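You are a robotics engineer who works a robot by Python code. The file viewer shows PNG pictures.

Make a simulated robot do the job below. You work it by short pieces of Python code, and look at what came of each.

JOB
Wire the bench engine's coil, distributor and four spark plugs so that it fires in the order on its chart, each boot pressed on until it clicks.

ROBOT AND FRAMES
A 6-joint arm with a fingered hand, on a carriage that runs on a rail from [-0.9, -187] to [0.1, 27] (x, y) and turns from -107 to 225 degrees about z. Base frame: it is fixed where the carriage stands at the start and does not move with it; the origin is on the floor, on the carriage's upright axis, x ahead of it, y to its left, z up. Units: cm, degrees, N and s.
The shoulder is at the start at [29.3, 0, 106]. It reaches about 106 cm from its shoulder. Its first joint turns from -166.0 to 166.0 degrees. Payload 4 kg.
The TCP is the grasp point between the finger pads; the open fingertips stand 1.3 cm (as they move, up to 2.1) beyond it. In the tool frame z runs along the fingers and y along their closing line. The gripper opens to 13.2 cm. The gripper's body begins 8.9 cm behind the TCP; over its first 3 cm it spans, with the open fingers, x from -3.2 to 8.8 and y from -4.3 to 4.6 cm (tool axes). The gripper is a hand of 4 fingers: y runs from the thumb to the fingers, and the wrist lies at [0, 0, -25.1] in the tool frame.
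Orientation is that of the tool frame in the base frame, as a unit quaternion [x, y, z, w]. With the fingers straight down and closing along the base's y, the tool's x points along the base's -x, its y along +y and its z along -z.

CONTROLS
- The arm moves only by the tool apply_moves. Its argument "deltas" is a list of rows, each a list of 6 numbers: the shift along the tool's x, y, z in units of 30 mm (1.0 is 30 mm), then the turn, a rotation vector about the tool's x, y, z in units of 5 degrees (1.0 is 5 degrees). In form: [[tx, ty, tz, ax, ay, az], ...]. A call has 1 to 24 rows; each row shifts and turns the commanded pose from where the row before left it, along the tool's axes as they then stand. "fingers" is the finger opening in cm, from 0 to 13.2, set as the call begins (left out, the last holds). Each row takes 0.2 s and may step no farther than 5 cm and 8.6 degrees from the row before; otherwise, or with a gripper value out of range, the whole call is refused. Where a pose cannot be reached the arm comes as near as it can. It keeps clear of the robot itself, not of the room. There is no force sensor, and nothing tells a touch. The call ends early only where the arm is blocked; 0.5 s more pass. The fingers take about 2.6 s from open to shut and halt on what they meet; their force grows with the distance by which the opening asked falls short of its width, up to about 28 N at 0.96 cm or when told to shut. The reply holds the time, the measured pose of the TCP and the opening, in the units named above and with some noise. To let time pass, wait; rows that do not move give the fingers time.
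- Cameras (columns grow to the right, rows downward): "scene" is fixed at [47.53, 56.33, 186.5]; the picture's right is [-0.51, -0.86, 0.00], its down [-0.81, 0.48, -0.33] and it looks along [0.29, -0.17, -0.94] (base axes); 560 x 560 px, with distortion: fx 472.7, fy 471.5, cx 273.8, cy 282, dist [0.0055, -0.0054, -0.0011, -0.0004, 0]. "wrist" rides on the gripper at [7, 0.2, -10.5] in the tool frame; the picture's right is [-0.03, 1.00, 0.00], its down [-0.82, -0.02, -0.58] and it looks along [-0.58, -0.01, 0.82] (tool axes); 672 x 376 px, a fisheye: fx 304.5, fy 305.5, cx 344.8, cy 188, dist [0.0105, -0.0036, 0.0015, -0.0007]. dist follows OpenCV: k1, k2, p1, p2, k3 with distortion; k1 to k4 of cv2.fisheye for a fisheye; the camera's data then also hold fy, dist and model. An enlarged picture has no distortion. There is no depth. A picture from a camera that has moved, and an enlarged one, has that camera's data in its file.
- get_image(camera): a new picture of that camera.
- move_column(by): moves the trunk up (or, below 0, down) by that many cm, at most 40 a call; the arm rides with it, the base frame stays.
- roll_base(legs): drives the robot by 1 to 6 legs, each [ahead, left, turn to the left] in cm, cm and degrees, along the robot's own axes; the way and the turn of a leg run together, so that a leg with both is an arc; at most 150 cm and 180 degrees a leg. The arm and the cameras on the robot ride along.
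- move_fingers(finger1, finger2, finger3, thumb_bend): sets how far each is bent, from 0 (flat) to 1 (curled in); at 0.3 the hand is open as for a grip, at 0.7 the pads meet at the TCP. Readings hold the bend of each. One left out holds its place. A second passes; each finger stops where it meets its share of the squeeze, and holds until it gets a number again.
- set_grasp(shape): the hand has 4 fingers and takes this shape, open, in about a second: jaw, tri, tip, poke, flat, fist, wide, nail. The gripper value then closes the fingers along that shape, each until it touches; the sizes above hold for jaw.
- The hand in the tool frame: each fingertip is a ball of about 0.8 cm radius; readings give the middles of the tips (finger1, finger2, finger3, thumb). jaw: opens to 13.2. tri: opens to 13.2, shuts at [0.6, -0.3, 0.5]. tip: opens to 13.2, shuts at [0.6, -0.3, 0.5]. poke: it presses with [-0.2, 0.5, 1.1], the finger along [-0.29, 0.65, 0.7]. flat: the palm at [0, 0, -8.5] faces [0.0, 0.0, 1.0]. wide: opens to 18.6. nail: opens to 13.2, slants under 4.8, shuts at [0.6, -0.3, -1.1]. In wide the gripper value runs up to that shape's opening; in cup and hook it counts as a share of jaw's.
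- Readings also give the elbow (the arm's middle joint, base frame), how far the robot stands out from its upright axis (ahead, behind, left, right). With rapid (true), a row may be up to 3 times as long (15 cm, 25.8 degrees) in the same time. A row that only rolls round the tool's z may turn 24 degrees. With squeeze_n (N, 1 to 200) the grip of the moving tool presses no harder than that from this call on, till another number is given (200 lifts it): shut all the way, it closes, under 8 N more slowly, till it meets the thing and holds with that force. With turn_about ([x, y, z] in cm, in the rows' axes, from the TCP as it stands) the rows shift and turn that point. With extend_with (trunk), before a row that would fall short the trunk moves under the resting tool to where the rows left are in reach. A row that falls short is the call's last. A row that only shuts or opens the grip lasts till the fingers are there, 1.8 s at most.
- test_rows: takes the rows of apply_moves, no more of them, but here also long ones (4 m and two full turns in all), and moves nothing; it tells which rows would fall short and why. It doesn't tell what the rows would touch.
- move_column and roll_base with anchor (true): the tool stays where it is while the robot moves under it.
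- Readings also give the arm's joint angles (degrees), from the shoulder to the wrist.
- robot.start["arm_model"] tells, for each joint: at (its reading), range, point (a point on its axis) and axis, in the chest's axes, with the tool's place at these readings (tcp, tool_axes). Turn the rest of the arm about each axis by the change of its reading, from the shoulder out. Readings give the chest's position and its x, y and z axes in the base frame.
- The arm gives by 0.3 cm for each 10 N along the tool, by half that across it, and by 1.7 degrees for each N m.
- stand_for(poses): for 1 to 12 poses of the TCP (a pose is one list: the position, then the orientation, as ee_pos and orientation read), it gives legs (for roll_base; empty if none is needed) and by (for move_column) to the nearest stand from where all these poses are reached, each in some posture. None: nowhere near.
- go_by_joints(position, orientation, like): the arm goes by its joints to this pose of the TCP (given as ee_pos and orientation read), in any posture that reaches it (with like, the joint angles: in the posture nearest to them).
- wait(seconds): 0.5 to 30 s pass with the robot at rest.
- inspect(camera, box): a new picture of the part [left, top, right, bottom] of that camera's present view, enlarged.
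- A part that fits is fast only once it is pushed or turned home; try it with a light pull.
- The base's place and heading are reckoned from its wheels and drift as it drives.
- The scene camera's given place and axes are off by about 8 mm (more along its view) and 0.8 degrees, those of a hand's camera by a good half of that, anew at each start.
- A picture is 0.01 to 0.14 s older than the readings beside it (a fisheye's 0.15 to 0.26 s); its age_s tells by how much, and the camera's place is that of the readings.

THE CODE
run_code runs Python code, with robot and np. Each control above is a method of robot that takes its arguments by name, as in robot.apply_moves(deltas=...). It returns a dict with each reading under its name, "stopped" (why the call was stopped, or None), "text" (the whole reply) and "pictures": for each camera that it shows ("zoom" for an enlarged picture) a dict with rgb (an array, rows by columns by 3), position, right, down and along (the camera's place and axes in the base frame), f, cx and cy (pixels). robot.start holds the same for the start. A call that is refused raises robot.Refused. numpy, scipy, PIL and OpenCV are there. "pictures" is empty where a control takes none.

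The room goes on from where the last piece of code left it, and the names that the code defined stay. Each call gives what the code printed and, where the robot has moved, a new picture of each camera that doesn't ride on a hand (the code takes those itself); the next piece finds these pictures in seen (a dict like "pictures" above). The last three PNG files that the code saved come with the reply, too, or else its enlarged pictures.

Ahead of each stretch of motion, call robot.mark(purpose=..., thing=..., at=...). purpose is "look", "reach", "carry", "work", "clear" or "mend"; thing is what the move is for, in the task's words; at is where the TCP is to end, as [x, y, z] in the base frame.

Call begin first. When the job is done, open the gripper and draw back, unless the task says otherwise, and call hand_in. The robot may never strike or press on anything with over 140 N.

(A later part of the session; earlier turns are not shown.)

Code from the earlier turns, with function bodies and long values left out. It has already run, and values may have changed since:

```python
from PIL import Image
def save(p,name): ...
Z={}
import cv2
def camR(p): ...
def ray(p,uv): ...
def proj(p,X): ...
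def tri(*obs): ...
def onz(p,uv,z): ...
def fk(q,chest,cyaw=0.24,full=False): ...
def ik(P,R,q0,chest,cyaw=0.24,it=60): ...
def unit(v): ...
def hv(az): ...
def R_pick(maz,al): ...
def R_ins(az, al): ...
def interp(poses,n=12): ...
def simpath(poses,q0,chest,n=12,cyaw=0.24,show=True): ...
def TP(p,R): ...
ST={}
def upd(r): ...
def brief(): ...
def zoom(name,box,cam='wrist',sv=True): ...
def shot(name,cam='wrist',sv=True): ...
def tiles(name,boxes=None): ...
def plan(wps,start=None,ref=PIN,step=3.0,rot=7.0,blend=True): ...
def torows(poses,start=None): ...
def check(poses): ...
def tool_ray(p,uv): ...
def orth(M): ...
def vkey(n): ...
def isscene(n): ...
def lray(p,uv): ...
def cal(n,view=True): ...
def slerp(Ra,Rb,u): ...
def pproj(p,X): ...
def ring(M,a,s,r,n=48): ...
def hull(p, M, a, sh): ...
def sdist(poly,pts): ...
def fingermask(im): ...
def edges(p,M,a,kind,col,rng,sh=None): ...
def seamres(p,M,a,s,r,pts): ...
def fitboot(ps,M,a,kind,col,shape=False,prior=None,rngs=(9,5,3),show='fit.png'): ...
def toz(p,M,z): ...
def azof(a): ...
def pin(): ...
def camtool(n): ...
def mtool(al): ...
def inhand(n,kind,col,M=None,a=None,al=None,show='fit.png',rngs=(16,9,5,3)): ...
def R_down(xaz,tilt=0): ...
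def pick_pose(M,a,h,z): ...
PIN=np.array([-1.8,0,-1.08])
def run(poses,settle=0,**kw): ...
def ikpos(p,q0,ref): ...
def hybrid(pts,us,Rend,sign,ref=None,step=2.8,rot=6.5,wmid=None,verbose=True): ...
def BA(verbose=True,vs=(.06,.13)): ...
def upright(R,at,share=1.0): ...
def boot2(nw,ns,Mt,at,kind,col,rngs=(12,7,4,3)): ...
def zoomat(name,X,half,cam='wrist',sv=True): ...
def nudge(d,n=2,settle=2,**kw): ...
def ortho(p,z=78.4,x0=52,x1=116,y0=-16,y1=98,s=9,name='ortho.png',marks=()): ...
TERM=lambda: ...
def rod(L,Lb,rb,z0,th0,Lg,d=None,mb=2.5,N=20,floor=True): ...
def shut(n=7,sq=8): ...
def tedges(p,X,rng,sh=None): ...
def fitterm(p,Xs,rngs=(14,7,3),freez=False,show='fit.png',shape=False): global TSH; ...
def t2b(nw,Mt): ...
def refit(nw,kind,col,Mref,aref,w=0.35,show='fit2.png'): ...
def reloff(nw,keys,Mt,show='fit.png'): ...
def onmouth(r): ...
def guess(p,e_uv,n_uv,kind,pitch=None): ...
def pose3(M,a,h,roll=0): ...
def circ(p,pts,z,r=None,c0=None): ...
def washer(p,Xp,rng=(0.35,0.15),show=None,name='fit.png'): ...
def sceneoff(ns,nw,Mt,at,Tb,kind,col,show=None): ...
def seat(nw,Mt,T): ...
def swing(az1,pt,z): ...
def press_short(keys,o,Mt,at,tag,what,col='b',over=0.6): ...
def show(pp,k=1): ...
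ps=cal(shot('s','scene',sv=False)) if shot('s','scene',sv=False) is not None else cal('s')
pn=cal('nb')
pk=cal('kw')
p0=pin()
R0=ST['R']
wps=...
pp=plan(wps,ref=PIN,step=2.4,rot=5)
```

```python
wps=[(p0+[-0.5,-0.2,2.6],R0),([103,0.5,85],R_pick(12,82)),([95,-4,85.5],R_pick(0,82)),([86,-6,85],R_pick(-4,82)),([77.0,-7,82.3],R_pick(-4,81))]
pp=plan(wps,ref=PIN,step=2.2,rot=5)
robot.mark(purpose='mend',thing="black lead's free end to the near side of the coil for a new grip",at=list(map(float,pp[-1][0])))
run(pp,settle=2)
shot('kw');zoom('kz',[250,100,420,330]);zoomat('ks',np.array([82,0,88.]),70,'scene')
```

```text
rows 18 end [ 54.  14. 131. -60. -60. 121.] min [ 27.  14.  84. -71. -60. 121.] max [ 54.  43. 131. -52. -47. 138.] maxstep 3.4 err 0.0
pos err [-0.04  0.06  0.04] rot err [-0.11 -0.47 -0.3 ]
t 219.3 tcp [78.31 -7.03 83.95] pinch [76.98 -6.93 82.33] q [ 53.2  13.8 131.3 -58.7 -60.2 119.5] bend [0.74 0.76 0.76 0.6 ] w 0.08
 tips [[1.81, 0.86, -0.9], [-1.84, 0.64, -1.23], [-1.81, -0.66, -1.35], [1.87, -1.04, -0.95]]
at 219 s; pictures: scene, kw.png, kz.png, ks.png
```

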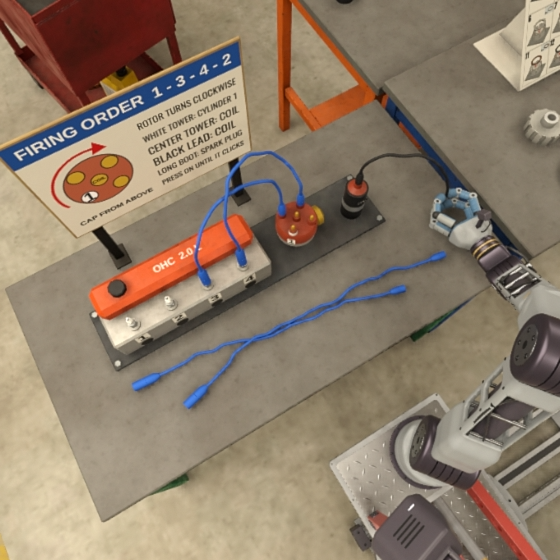

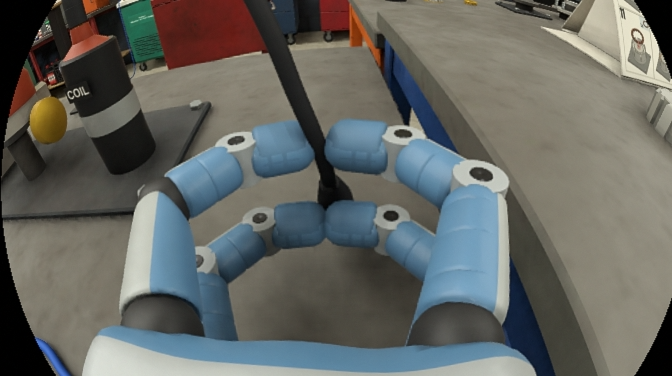

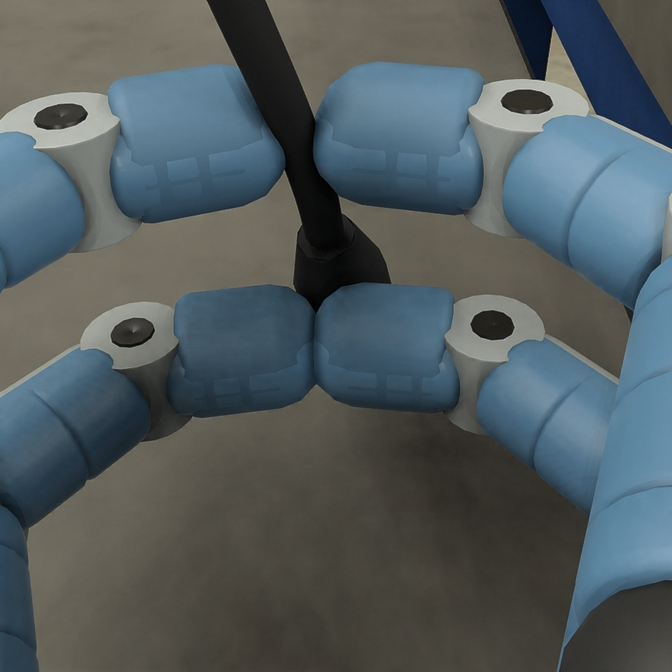

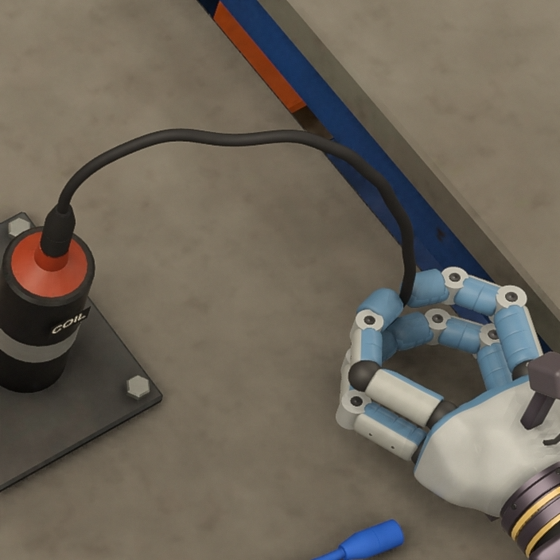

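```python
pp=plan([([77.0,-6.9,80.2],R_pick(-4,83))],ref=PIN,step=0.8,rot=3)
run(pp,settle=0)
upd(robot.apply_moves(deltas=[[0.]*6]*8,fingers=2.9));brief()
shot('kw');zoom('kz',[230,80,460,310]);zoomat('ks',np.array([80,-3,84.]),50,'scene')
```

```text
rows 3 end [ 54.  17. 132. -57. -64. 115.] min [ 53.  14. 131. -59. -64. 115.] max [ 54.  17. 132. -57. -60. 120.] maxstep 1.5 err 0.0
pos err [-0.1   0.08 -0.05] rot err [ 0.16  0.14 -0.15]
t 220.3 tcp [78.19 -6.91 81.8 ] pinch [76.9  -6.81 80.15] q [ 53.6  17.1 132.3 -56.9 -64.1 115.7] bend [0.74 0.76 0.76 0.6 ] w 0.08
 tips [[1.81, 0.86, -0.9], [-1.84, 0.64, -1.23], [-1.81, -0.66, -1.35], [1.87, -1.04, -0.95]]
t 223.0 tcp [78.38 -6.89 81.64] pinch [77.08 -6.79 79.99] q [ 53.5  17.2 132.3 -56.9 -64.1 115.6] bend [0.66 0.66 0.66 0.5 ] w 2.77
 tips [[1.77, 2.23, -1.1], [-1.85, 2.25, -1.11], [-1.65, -2.19, -1.03], [1.86, -2.35, -1.16]]
at 223 s; pictures: scene, kw.png, kz.png, ks.png
```

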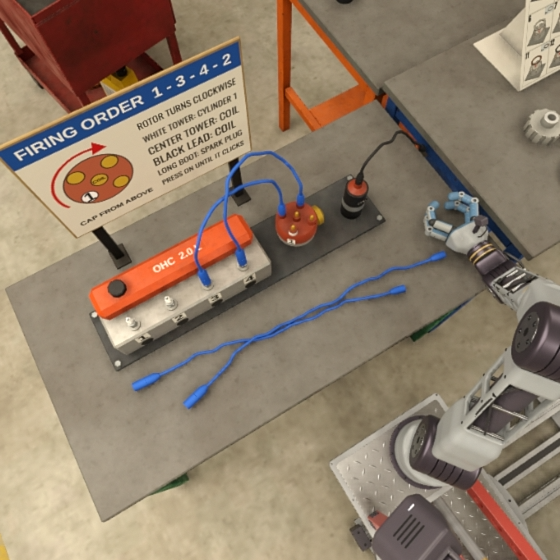

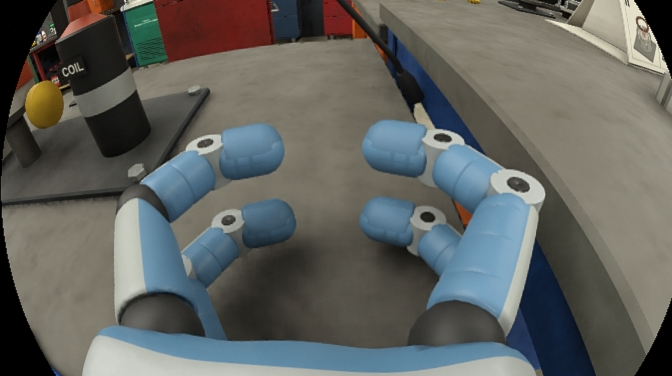

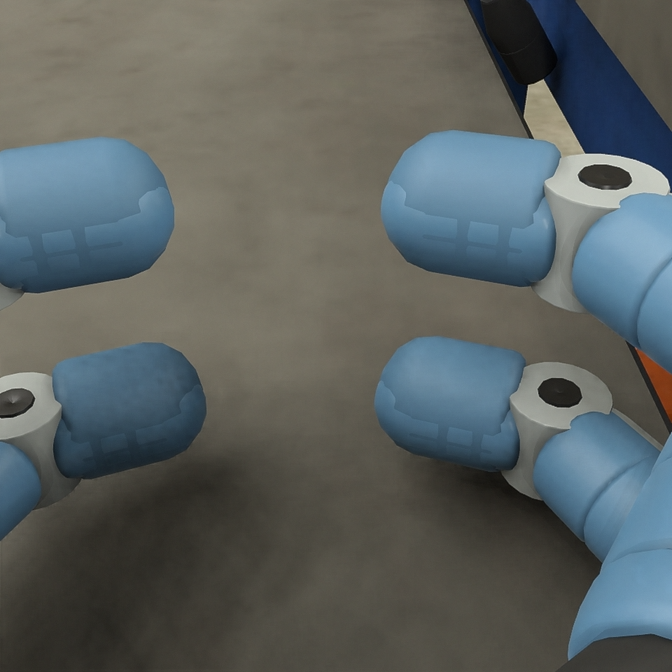

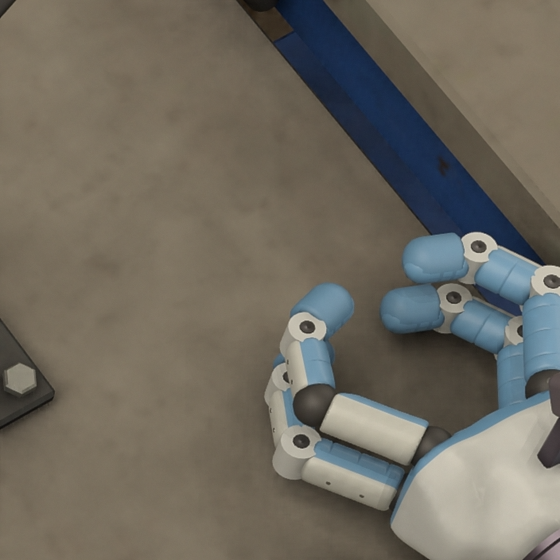

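```python
import time
time.sleep(2)
shot('kw');shot('s','scene',sv=False)
zoom('ks',[340,90,460,210],'scene')
zoom('kz',[320,0,470,150])
```

```text
at 223 s; pictures: kw.png, ks.png, kz.png
```

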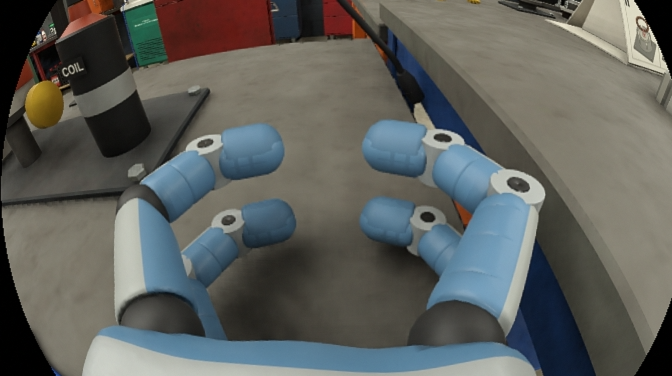

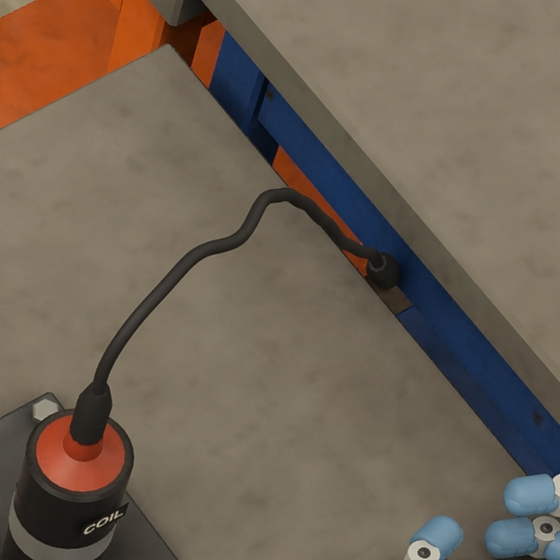

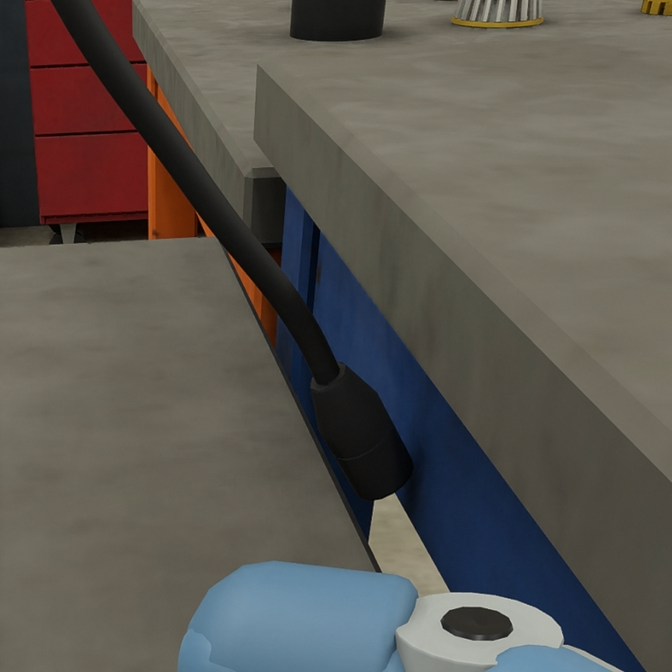

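```python
pw,ps=cal('kz'),cal('ks')
print('neck',tri((pw,(328,373)),(ps,(378,262))))
def dense(cs,n=300):
    cs=np.array(cs,float);t=np.linspace(0,len(cs)-1,n);return np.stack([np.interp(t,np.arange(len(cs)),cs[:,k]) for k in range(2)],1)
cd=dense([(378,262),(360,251),(340,240),(322,218),(303,200),(283,194),(265,200),(250,222),(236,241),(205,250),(170,280),(130,325),(105,365),(98,390)])
CB=[]
for uv in [(328,373),(312,335),(285,295),(245,250),(200,195),(150,125),(100,55),(70,5)]:
    best=min((tri((pw,uv),(ps,c)) for c in cd),key=lambda r:r[1].sum());print(uv,best[0].round(2),best[1].round(2));CB.append(best[0])
CB=np.array(CB)
N=CB[0]
o,d=ray(pw,(388,478));b=(o-N)@d;disc=b*b-((o-N)@(o-N)-3.53**2);print([ (o+d*(-b+s*np.sqrt(max(disc,0)))).round(2) for s in (-1,1)])
M0=o+d*(-b-np.sqrt(max(disc,0)))
Mk,ak=fitboot([pw,ps],M0,unit(M0-N),'s','k',rngs=(12,7,4,3));print(Mk,ak)
```

```text
neck (array([ 94.75, -14.01,  79.78]), array([0., 0.]))
(328, 373) [ 94.75 -14.01  79.78] [0. 0.]
(312, 335) [ 94.3  -13.36  80.86] [0.05 0.05]
(285, 295) [ 93.8  -12.57  81.99] [0. 0.]
(245, 250) [ 94.27 -11.68  82.86] [0. 0.]
(200, 195) [ 94.51 -10.66  83.96] [0. 0.]
(150, 125) [94.38 -9.54 85.35] [0. 0.]
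(100, 55) [97.25 -8.7  86.24] [0. 0.]
(70, 5) [96.82 -8.05 87.21] [0. 0.]
[array([ 91.62, -14.9 ,  78.42]), array([ 94.81, -15.97,  76.85])]
fit rms 1.32 n [(65, 0), (20, 29)]
[ 92.2  -14.83  78.2 ] [-0.94 -0.13 -0.31]
at 223 s; pictures: fit.png
```

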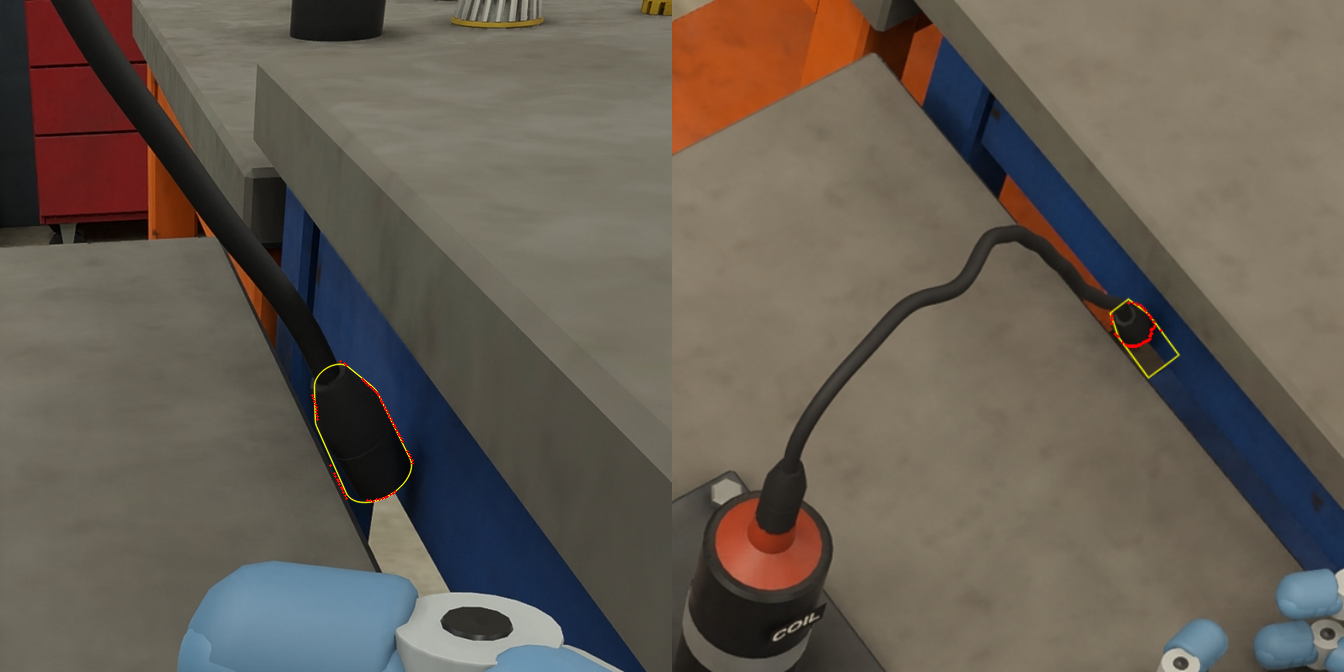

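```python
Z['kw0']=Z['kw'];Z['kz0']=Z['kz']
p0=pin()
wps=[(p0+[3,-0.1,2.6],R_pick(-3,81)),([89.5,-7.2,87.0],R_pick(0,76))]
pp=plan(wps,ref=PIN,step=2.6,rot=5)
robot.mark(purpose='mend',thing="black lead's cable, to lift its boot out of the gap",at=list(map(float,pp[-1][0])))
run(pp,settle=2,fingers=7.5)
shot('kw');zoom('ks',[340,90,460,210],'scene')
```

```text
rows 6 end [ 43.  19. 110. -69. -45. 139.] min [ 43.  16. 110. -69. -64. 116.] max [ 54.  19. 132. -57. -45. 139.] maxstep 4.7 err 0.001
pos err [-0.01 -0.11  0.23] rot err [-0.3  -0.35  0.2 ]
t 224.9 tcp [90.97 -7.31 88.72] pinch [89.5  -7.32 87.23] q [ 42.7  18.5 109.8 -68.5 -44.8 138.4] bend [0.47 0.47 0.47 0.47] w 7.47
 tips [[1.79, 4.62, 0.48], [-1.8, 4.66, 0.44], [-1.83, -4.58, 0.46], [1.86, -4.62, 0.5]]
at 225 s; pictures: scene, kw.png, ks.png
```

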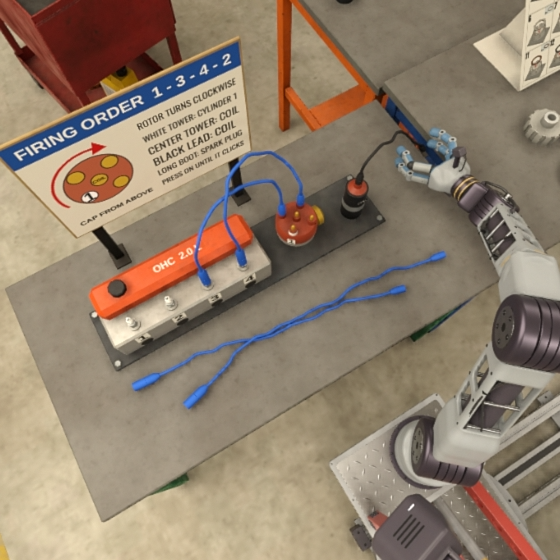

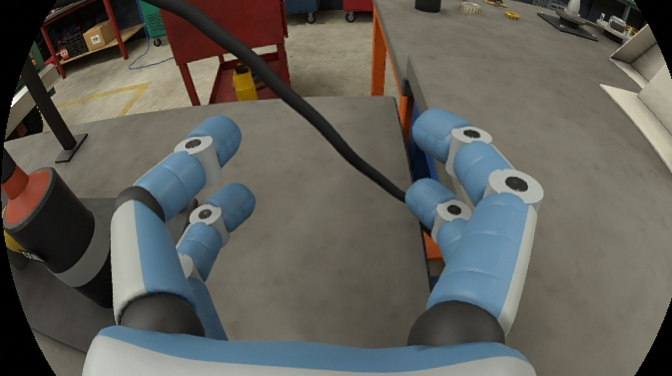

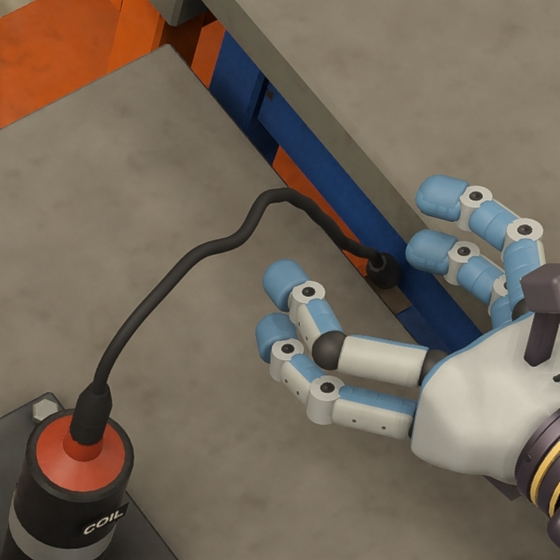

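```python
pw,ps=cal('kw'),cal('ks');CB=[]
cd=dense([(378,262),(360,251),(340,240),(322,218),(303,200),(283,194),(265,200),(250,222),(236,241),(205,250),(170,280),(130,325),(105,365),(98,390)])
for uv in [(400,194),(375,175),(350,155),(325,126),(290,96),(250,58),(210,26),(170,2)]:
    best=min((tri((pw,uv),(ps,c)) for c in cd),key=lambda r:r[1].sum());print(uv,best[0].round(2),best[1].round(2),'tool',(ST['R'].T@(best[0]-ST['P'])).round(1));CB.append(best[0])
CB=np.array(CB)
```

```text
(400, 194) [ 94.85 -11.7   82.55] [0. 0.] tool [-5.1  4.4  5.2]
(375, 175) [94.16 -9.78 85.17] [0. 0.] tool [-2.7  2.5  3.9]
(350, 155) [93.76 -8.29 87.19] [0. 0.] tool [-0.8  1.   3.1]
(325, 126) [93.85 -7.06 89.1 ] [0. 0.] tool [ 1.1 -0.2  2.7]
(290, 96) [93.23 -5.65 91.3 ] [0.01 0.01] tool [ 3.  -1.6  1.6]
(250, 58) [95.07 -3.58 92.5 ] [0. 0.] tool [ 4.7 -3.7  3.1]
(210, 26) [93.89 -2.49 94.77] [0. 0.] tool [ 6.6 -4.8  1.4]
(170, 2) [93.12 -1.35 96.35] [0. 0.] tool [ 8.  -5.9  0.3]
at 225 s; pictures: none, as the robot has not moved
```

```python
cd=dense([(400,194),(375,175),(350,155),(325,126),(290,96),(250,58),(210,26),(170,2)]);CB=[]
for uv in [(285,295),(245,250),(200,195),(150,125),(100,55),(70,5)]:
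    best=min((tri((cal('kz0'),uv),(pw,c)) for c in cd),key=lambda r:r[1].sum());print(uv,best[0].round(2),best[1].round(2),'tool',(ST['R'].T@(best[0]-ST['P'])).round(1));CB.append(best[0])
CB=np.array(CB)
```

```text
(285, 295) [ 95.76 -12.48  81.37] [0.51 0.51] tool [-6.   5.1  6.4]
(245, 250) [ 94.69 -11.71  82.74] [0.04 0.04] tool [-5.   4.4  5. ]
(200, 195) [ 94.5  -10.65  83.96] [0. 0.] tool [-3.8  3.3  4.5]
(150, 125) [94.25 -9.53 85.38] [0. 0.] tool [-2.5  2.2  4. ]
(100, 55) [94.09 -8.51 86.65] [0. 0.] tool [-1.3  1.2  3.5]
(70, 5) [94.01 -7.96 87.48] [0. 0.] tool [-0.5  0.7  3.2]
at 225 s; pictures: none, as the robot has not moved
```

```python
pp=plan([([96.3,-7.6,87.0],R_pick(0,81))],ref=PIN,step=2.0,rot=4)
run(pp,settle=0)
upd(robot.apply_moves(deltas=[[0.]*6]*5,fingers=0.0,squeeze_n=8));brief()
pp=plan([([96.5,-7.6,94.0],R_pick(0,81))],ref=PIN,step=1.4,rot=4)
run(pp,settle=2)
shot('kw');zoom('ks',[340,90,460,210],'scene')
```

```text
rows 4 end [ 39.  26. 102. -60. -45. 134.] min [ 39.  18. 102. -68. -45. 134.] max [ 43.  26. 110. -60. -45. 138.] maxstep 2.2 err 0.0
pos err [-0.04  0.14 -0.19] rot err [-0.06  0.24  0.25]
t 226.2 tcp [97.61 -7.46 88.42] pinch [96.25 -7.47 86.82] q [ 38.4  25.8 101.9 -60.3 -44.6 134. ] bend [0.47 0.47 0.47 0.47] w 7.47
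 tips [[1.79, 4.62, 0.48], [-1.8, 4.66, 0.44], [-1.83, -4.58, 0.46], [1.86, -4.62, 0.5]]
t 229.9 tcp [97.6  -7.46 88.42] pinch [96.24 -7.47 86.82] q [ 38.4  25.8 102.  -60.3 -44.6 134. ] bend [0.76 0.75 0.75 0.86] w 0.0
 tips [[1.83, 0.28, -1.14], [-1.72, 0.63, -0.99], [-1.76, -0.52, -0.99], [1.86, -0.64, -1.12]]
rows 6 end [ 38.  22.  97. -69. -41. 147.] min [ 38.  22.  97. -69. -45. 134.] max [ 38.  26. 102. -60. -41. 147.] maxstep 2.3 err 0.0
pos err [-0.08 -0.16  0.05] rot err [0.34 0.01 0.14]
t 231.6 tcp [97.77 -7.76 95.66] pinch [96.42 -7.75 94.05] q [ 38.5  21.8  96.3 -69.7 -40.8 147.2] bend [0.76 0.75 0.75 0.86] w 0.0
 tips [[1.83, 0.28, -1.14], [-1.72, 0.63, -0.99], [-1.76, -0.52, -0.99], [1.98, -0.77, -1.12]]
at 232 s; pictures: scene, kw.png, ks.png
```

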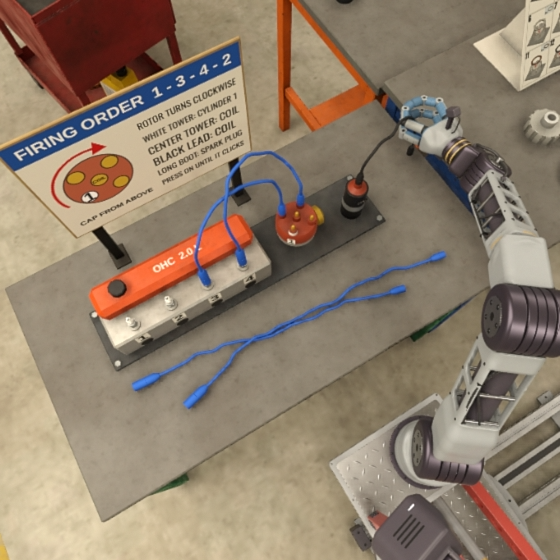

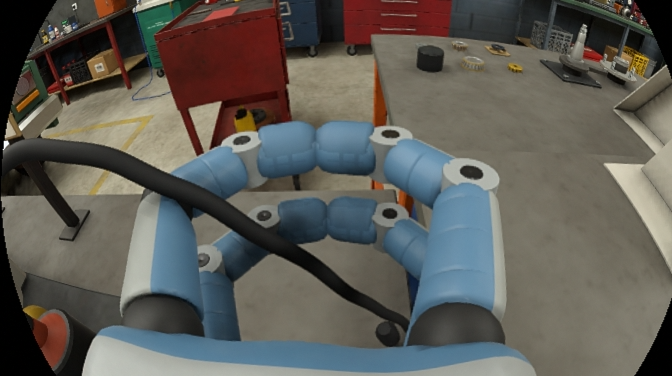

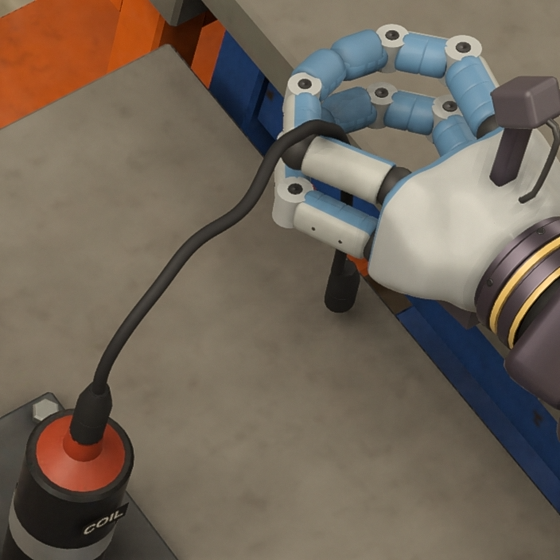

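```python
wps=[([102,-4.5,95],R_pick(6,81)),([107.5,1,94],R_pick(15,81)),([110,5.5,89.5],R_pick(22,81))]
pp=plan(wps,ref=PIN,step=1.6,rot=4)
robot.mark(purpose='mend',thing="black lead's free end back to its resting place",at=list(map(float,pp[-1][0])))
run(pp,settle=3)
shot('kw');zoom('ks',[300,90,420,210],'scene')
```

```text
rows 14 end [ 27.  38.  77. -80. -49. 155.] min [ 27.  22.  77. -81. -49. 147.] max [ 38.  38.  96. -70. -41. 158.] maxstep 2.2 err 0.0
pos err [ 0.22  0.   -0.1 ] rot err [-0.34 -0.07 -0.47]
t 236.0 tcp [111.47   6.01  91.01] pinch [110.22   5.51  89.4 ] q [ 26.7  37.7  76.9 -79.7 -48.2 154.6] bend [0.76 0.75 0.75 0.86] w 0.0
 tips [[1.83, 0.28, -1.14], [-1.72, 0.63, -0.99], [-1.76, -0.52, -0.99], [1.98, -0.77, -1.12]]
at 236 s; pictures: scene, kw.png, ks.png
```

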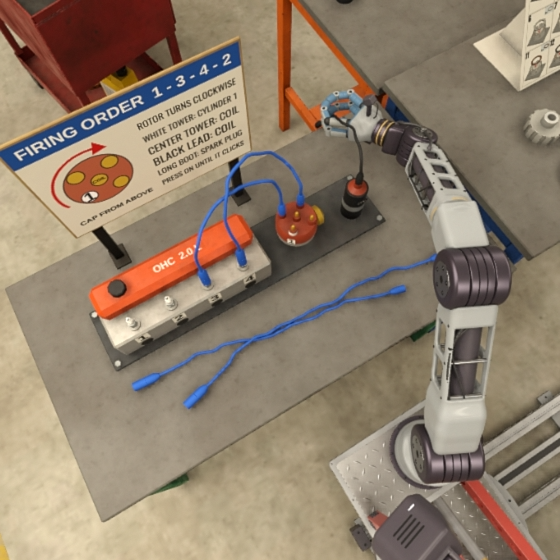

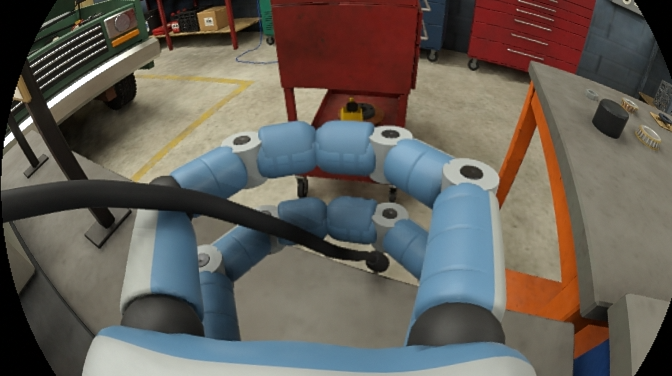

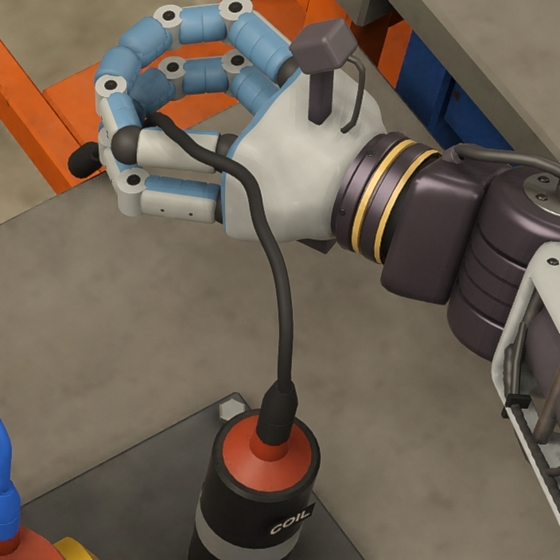

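```python
zoom('kz',[290,190,440,340]);zoom('ks2',[300,100,350,150],'scene')
print(tri((cal('kw'),(378,262)),(cal('ks'),(85,160))))
pw,ps=cal('kw'),cal('ks')
cd=dense([(150,120),(175,135),(195,155),(225,163),(250,190),(268,240),(283,290),(287,380)])
for uv in [(300,236),(260,220),(220,207),(160,196),(100,194),(40,200),(5,208)]:
    best=min((tri((pw,uv),(ps,c)) for c in cd),key=lambda r:r[1].sum());print(uv,best[0].round(2),best[1].round(2),'tool',(ST['R'].T@(best[0]-ST['P'])).round(1))
```

```text
(array([115.99,   4.36,  77.82]), array([0.04, 0.04]))
(300, 236) [108.18   5.98  90.49] [0.01 0.01] tool [-1.  -1.2 -2.9]
(260, 220) [107.29   6.85  92.08] [0. 0.] tool [ 0.5 -2.3 -3.7]
(220, 207) [106.43   7.49  93.36] [0. 0.] tool [ 1.7 -3.2 -4.5]
(160, 196) [105.14   8.11  94.84] [0. 0.] tool [ 3.  -4.3 -5.7]
(100, 194) [103.89   8.48  95.97] [0. 0.] tool [ 4.  -5.  -6.9]
(40, 200) [102.66   8.79  96.83] [0.01 0.01] tool [ 4.7 -5.8 -8. ]
(5, 208) [101.9    8.95  97.26] [0. 0.] tool [ 5.  -6.2 -8.7]
at 236 s; pictures: kz.png, ks2.png
```

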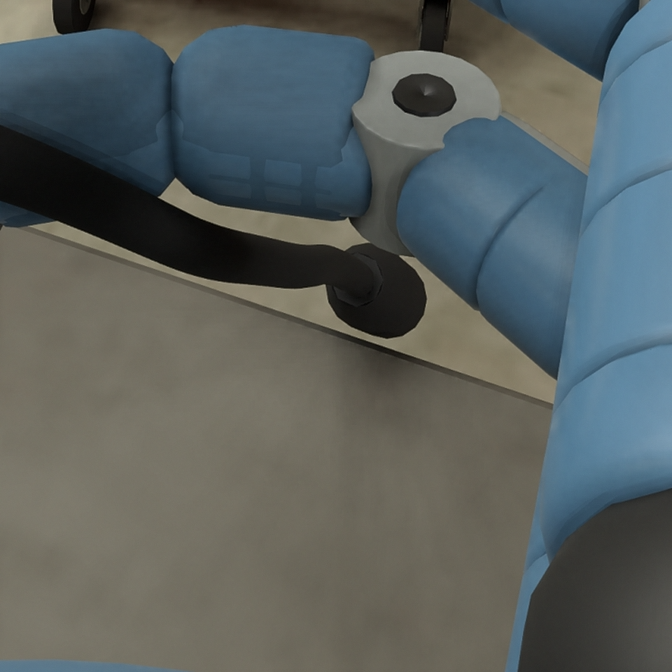

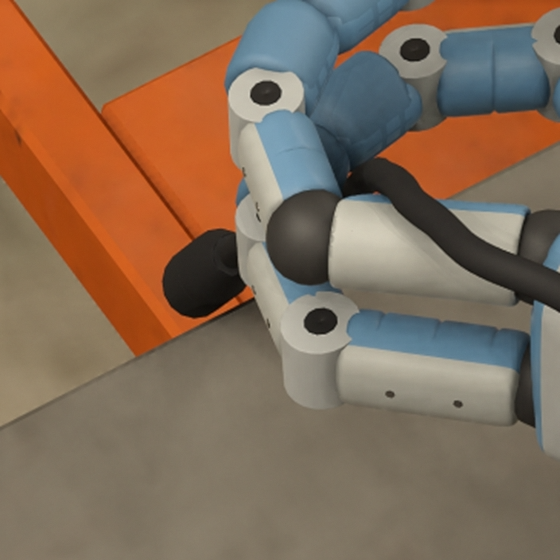

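```python
wps=[([109.3,5.3,95.0],R_pick(22,81)),([104.5,5.0,95.5],R_pick(22,81))]
pp=plan(wps,ref=PIN,step=1.4,rot=4)
run(pp,settle=3)
shot('kw');zoom('ks',[300,90,420,210],'scene')
```

```text
rows 8 end [ 30.  29.  83. -84. -51. 159.] min [ 27.  29.  74. -85. -51. 155.] max [ 30.  38.  83. -80. -48. 163.] maxstep 2.5 err 0.0
pos err [-0.   -0.02 -0.03] rot err [ 0.19 -0.04 -0.01]
t 238.6 tcp [105.75   5.49  97.08] pinch [104.5    4.99  95.47] q [ 29.8  28.8  82.9 -84.  -51.2 159.6] bend [0.76 0.75 0.75 0.86] w 0.0
 tips [[1.83, 0.28, -1.14], [-1.72, 0.63, -0.99], [-1.76, -0.52, -0.99], [1.98, -0.77, -1.12]]
at 239 s; pictures: scene, kw.png, ks.png
```

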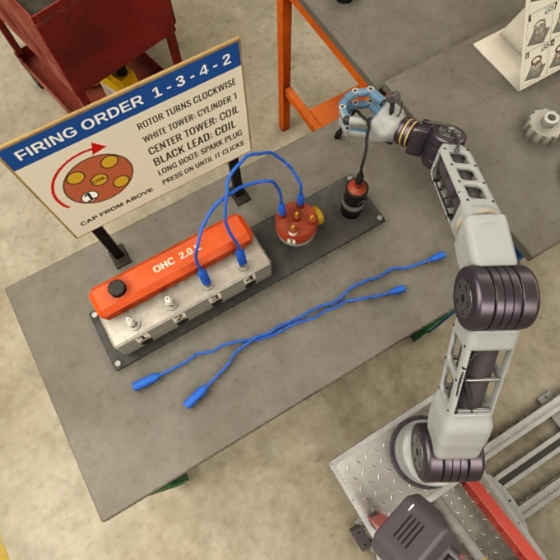

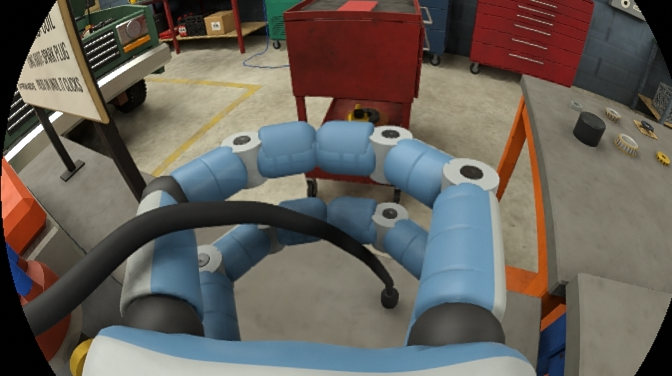

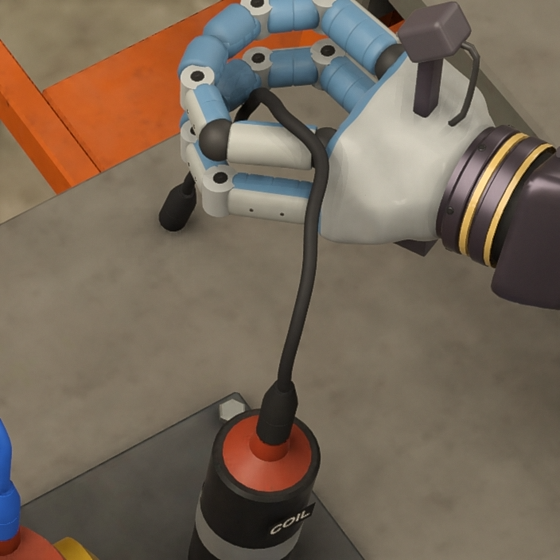

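```python
zoom('kz',[330,220,450,340]);zoom('ks2',[318,114,358,154],'scene')
Xb,e=tri((cal('kw'),(390,298)),(cal('ks'),(177,210)));print(Xb,e)
Mk,ak=fitboot([cal('kz'),cal('ks2')],Xb+[0,0,-1.6],np.array([-0.1,0.1,-1.0])/1.01,'s','k',rngs=(30,20,12,7,4,3));print(Mk,ak)
```

```text
[109.67   2.21  78.9 ] [0.02 0.02]
fit rms 1.29 n [(99, 0), (126, 10)]
[109.86   2.25  77.91] [ 0.22  0.01 -0.98]
at 239 s; pictures: kz.png, ks2.png, fit.png
```

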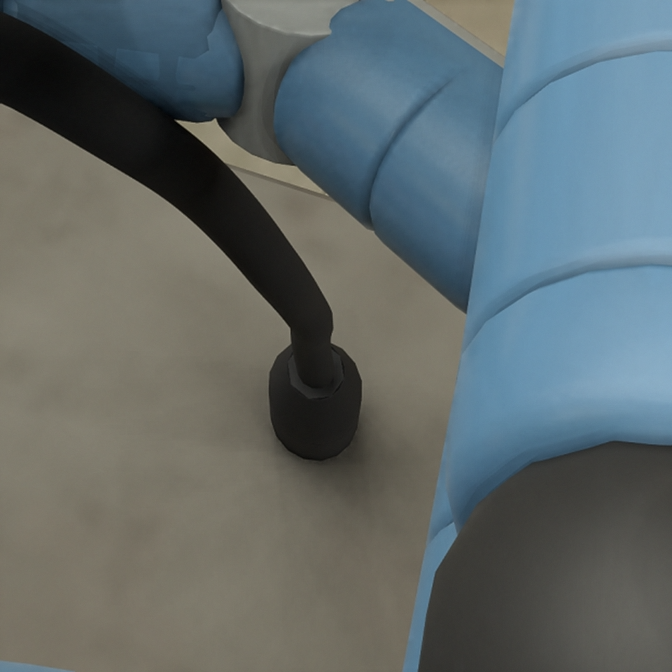

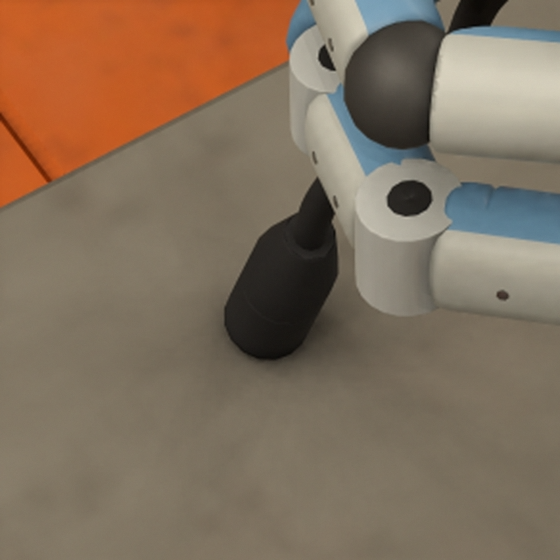

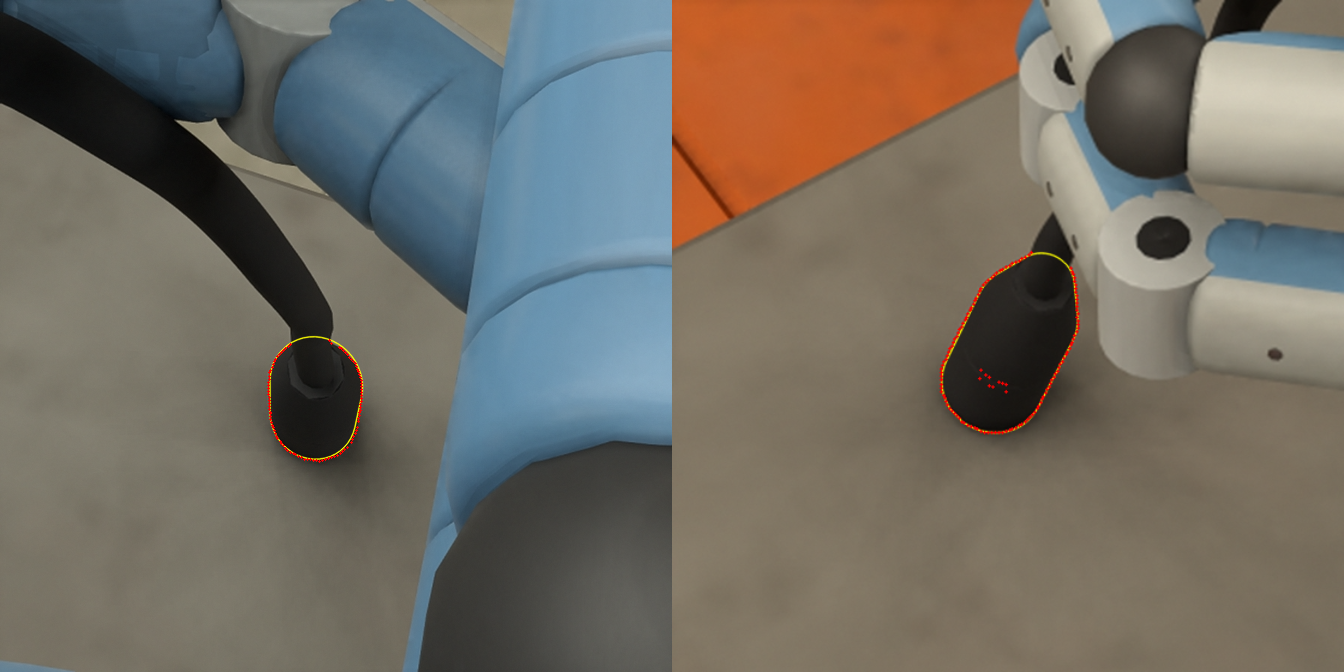

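```python
pp=plan([([99.8,5.0,96.8],R_pick(20,81))],ref=PIN,step=1.2,rot=4)
run(pp,settle=2)
shot('kw');zoom('ks',[300,90,420,210],'scene')
```

```text
rows 5 end [ 32.  22.  92. -82. -51. 157.] min [ 30.  22.  83. -84. -51. 157.] max [ 32.  29.  92. -82. -51. 160.] maxstep 1.8 err 0.0
pos err [-0.17 -0.01  0.14] rot err [ 0.25 -0.22  0.33]
t 240.1 tcp [100.9    5.45  98.55] pinch [99.64  4.99 96.93] q [ 31.8  22.1  91.5 -82.3 -51.7 156.9] bend [0.76 0.75 0.75 0.86] w 0.0
 tips [[1.83, 0.28, -1.14], [-1.72, 0.63, -0.99], [-1.76, -0.52, -0.99], [1.98, -0.77, -1.12]]
at 240 s; pictures: scene, kw.png, ks.png
```

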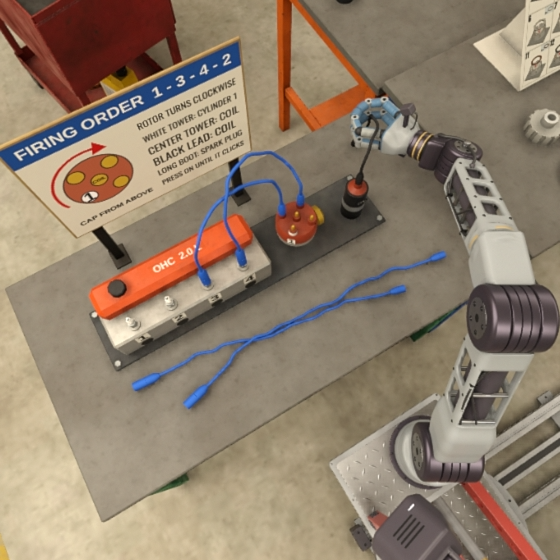

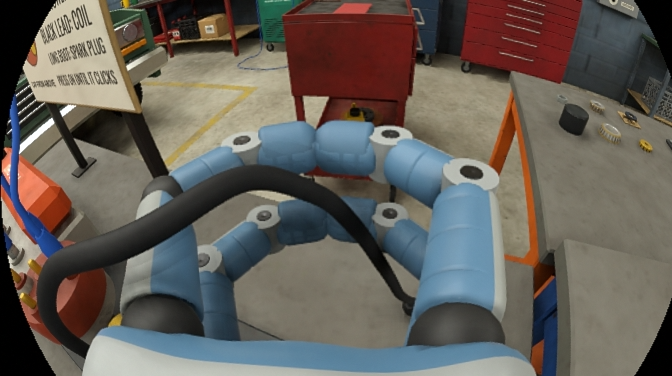

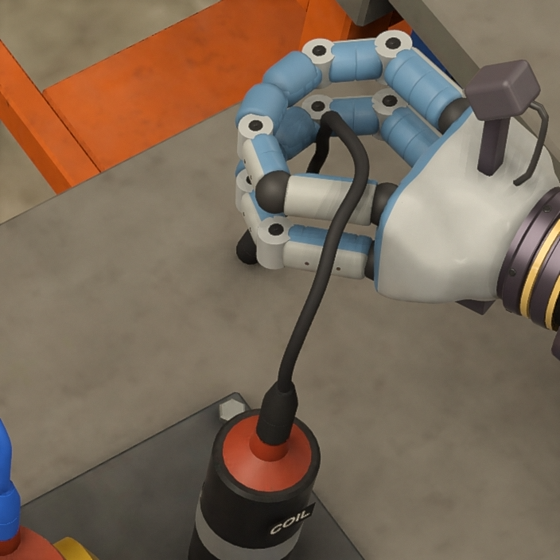

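```python
zoom('ks2',[335,122,375,162],'scene')
print(onz(cal('ks'),(250,252),78.3), tri((cal('kw'),(410,307)),(cal('ks'),(254,243))))
wps=[([102.3,2.8,91.5],R_pick(16,81)),([104.8,1.2,85.5],R_pick(14,82))]
pp=plan(wps,ref=PIN,step=1.4,rot=4);print(check(pp));show(pp,2)
```

```text
[105.37  -0.07  78.3 ] (array([105.18,  -0.06,  79.35]), array([0.03, 0.03]))
rows 10 end [ 31.  34.  91. -67. -49. 140.] min [ 31.  22.  91. -82. -52. 140.] max [ 32.  34.  92. -67. -48. 157.] maxstep 1.8 err 0.0
True
[100.2   4.5  95.8] [ 78.1  -3.3 101.3] [ 32.  23.  92. -81. -51. 155.]
[101.3   3.6  93.6] [78.9 -3.5 99.1] [ 31.  25.  92. -78. -50. 152.]
[102.3   2.8  91.4] [79.8 -3.7 96.9] [ 31.  27.  92. -75. -48. 149.]
[103.3   2.1  89. ] [80.7 -4.  94.4] [ 31.  30.  92. -72. -48. 145.]
[104.3   1.5  86.7] [81.5 -4.3 91.9] [ 31.  32.  91. -69. -49. 141.]
[104.8   1.2  85.5] [82.  -4.5 90.6] [ 31.  34.  91. -67. -49. 140.]
at 240 s; pictures: ks2.png
```

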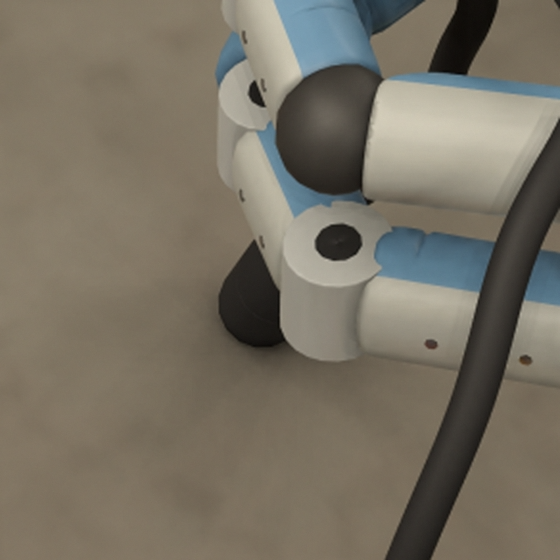

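```python
wps=[([104.0,2.3,92.5],R_pick(14,81)),([107.0,0.4,84.5],R_pick(10,82))]
pp=plan(wps,ref=PIN,step=1.4,rot=4)
robot.mark(purpose='reach',thing="the black lead's free boot",at=list(map(float,pp[-1][0])))
run(pp,settle=2)
shot('kw');zoom('ks',[300,90,420,210],'scene')
```

```text
rows 12 end [ 29.  36.  89. -62. -45. 137.] min [ 29.  22.  89. -82. -52. 137.] max [ 32.  36.  92. -62. -45. 157.] maxstep 2.1 err 0.0
pos err [ 0.06 -0.2  -0.01] rot err [-0.3   0.2  -0.06]
t 243.0 tcp [108.36   0.43  86.12] pinch [107.05   0.19  84.49] q [ 29.3  36.1  88.8 -62.6 -44.6 137.2] bend [0.76 0.75 0.75 0.86] w 0.0
 tips [[1.83, 0.28, -1.14], [-1.72, 0.63, -0.99], [-1.76, -0.52, -0.99], [1.96, -0.74, -1.09]]
at 243 s; pictures: scene, kw.png, ks.png
```

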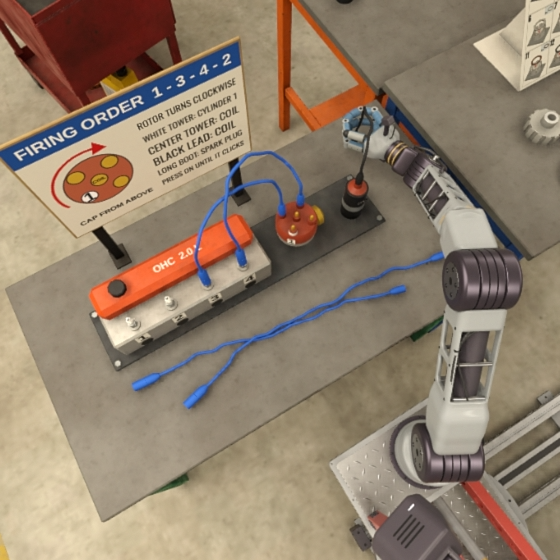

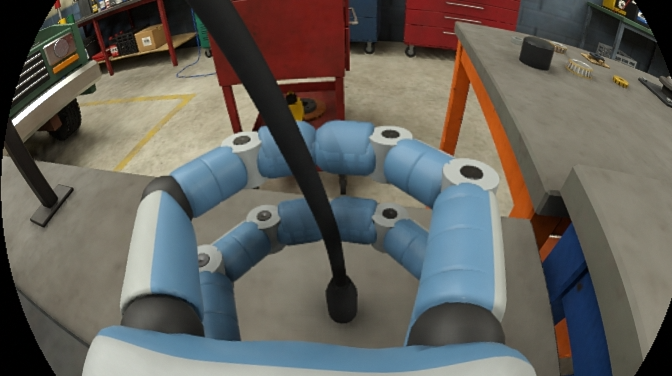

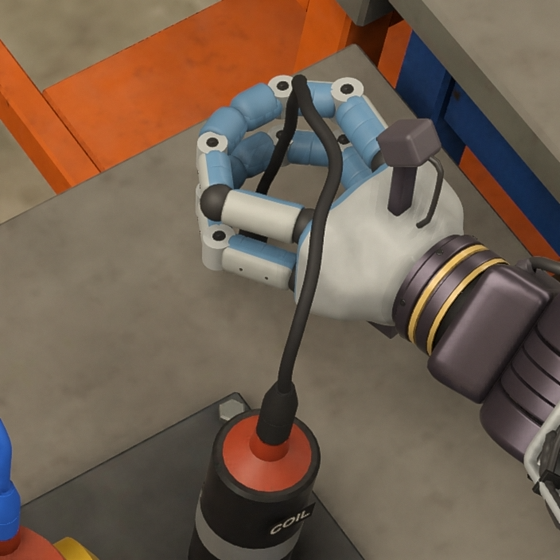

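```python
zoom('kz',[240,150,440,350],sv=False);zoom('ks2',[335,105,385,155],'scene')
Mk,ak=fitboot([cal('kz')],np.array([105.37,-0.07,78.05]),np.array([0,0,-1.0]),'s','k',prior=onmouth(0.8),rngs=(30,20,12,7,4,3));print(Mk,ak)
pw,ps=cal('kw'),cal('ks')
cd=dense([(258,198),(262,188),(272,165),(285,140),(292,115),(296,90)])
for uv in [(339,270),(333,240),(322,208),(305,175),(285,135),(262,90)]:
    best=min((tri((pw,uv),(ps,c)) for c in cd),key=lambda r:r[1].sum());print(uv,best[0].round(2),best[1].round(2),'tool',(ST['R'].T@(best[0]-ST['P'])).round(1))
```

```text
fit rms 0.85 n [(131, 0)]
[105.72  -0.39  77.96] [ 0.02  0.   -1.  ]
(339, 270) [105.88  -0.31  82.4 ] [0.07 0.07] tool [-4.1  0.3 -2. ]
(333, 240) [105.48  -0.22  85.12] [0. 0.] tool [-1.4  0.1 -2.8]
(322, 208) [104.94  -0.09  87.48] [0. 0.] tool [ 0.8 -0.1 -3.6]
(305, 175) [104.43   0.14  89.27] [0. 0.] tool [ 2.6 -0.4 -4.3]
(285, 135) [104.14   0.39  90.72] [0. 0.] tool [ 4.  -0.7 -4.8]
(262, 90) [103.86   0.63  92.  ] [0. 0.] tool [ 5.2 -0.9 -5.2]
at 243 s; pictures: ks2.png, fit.png
```

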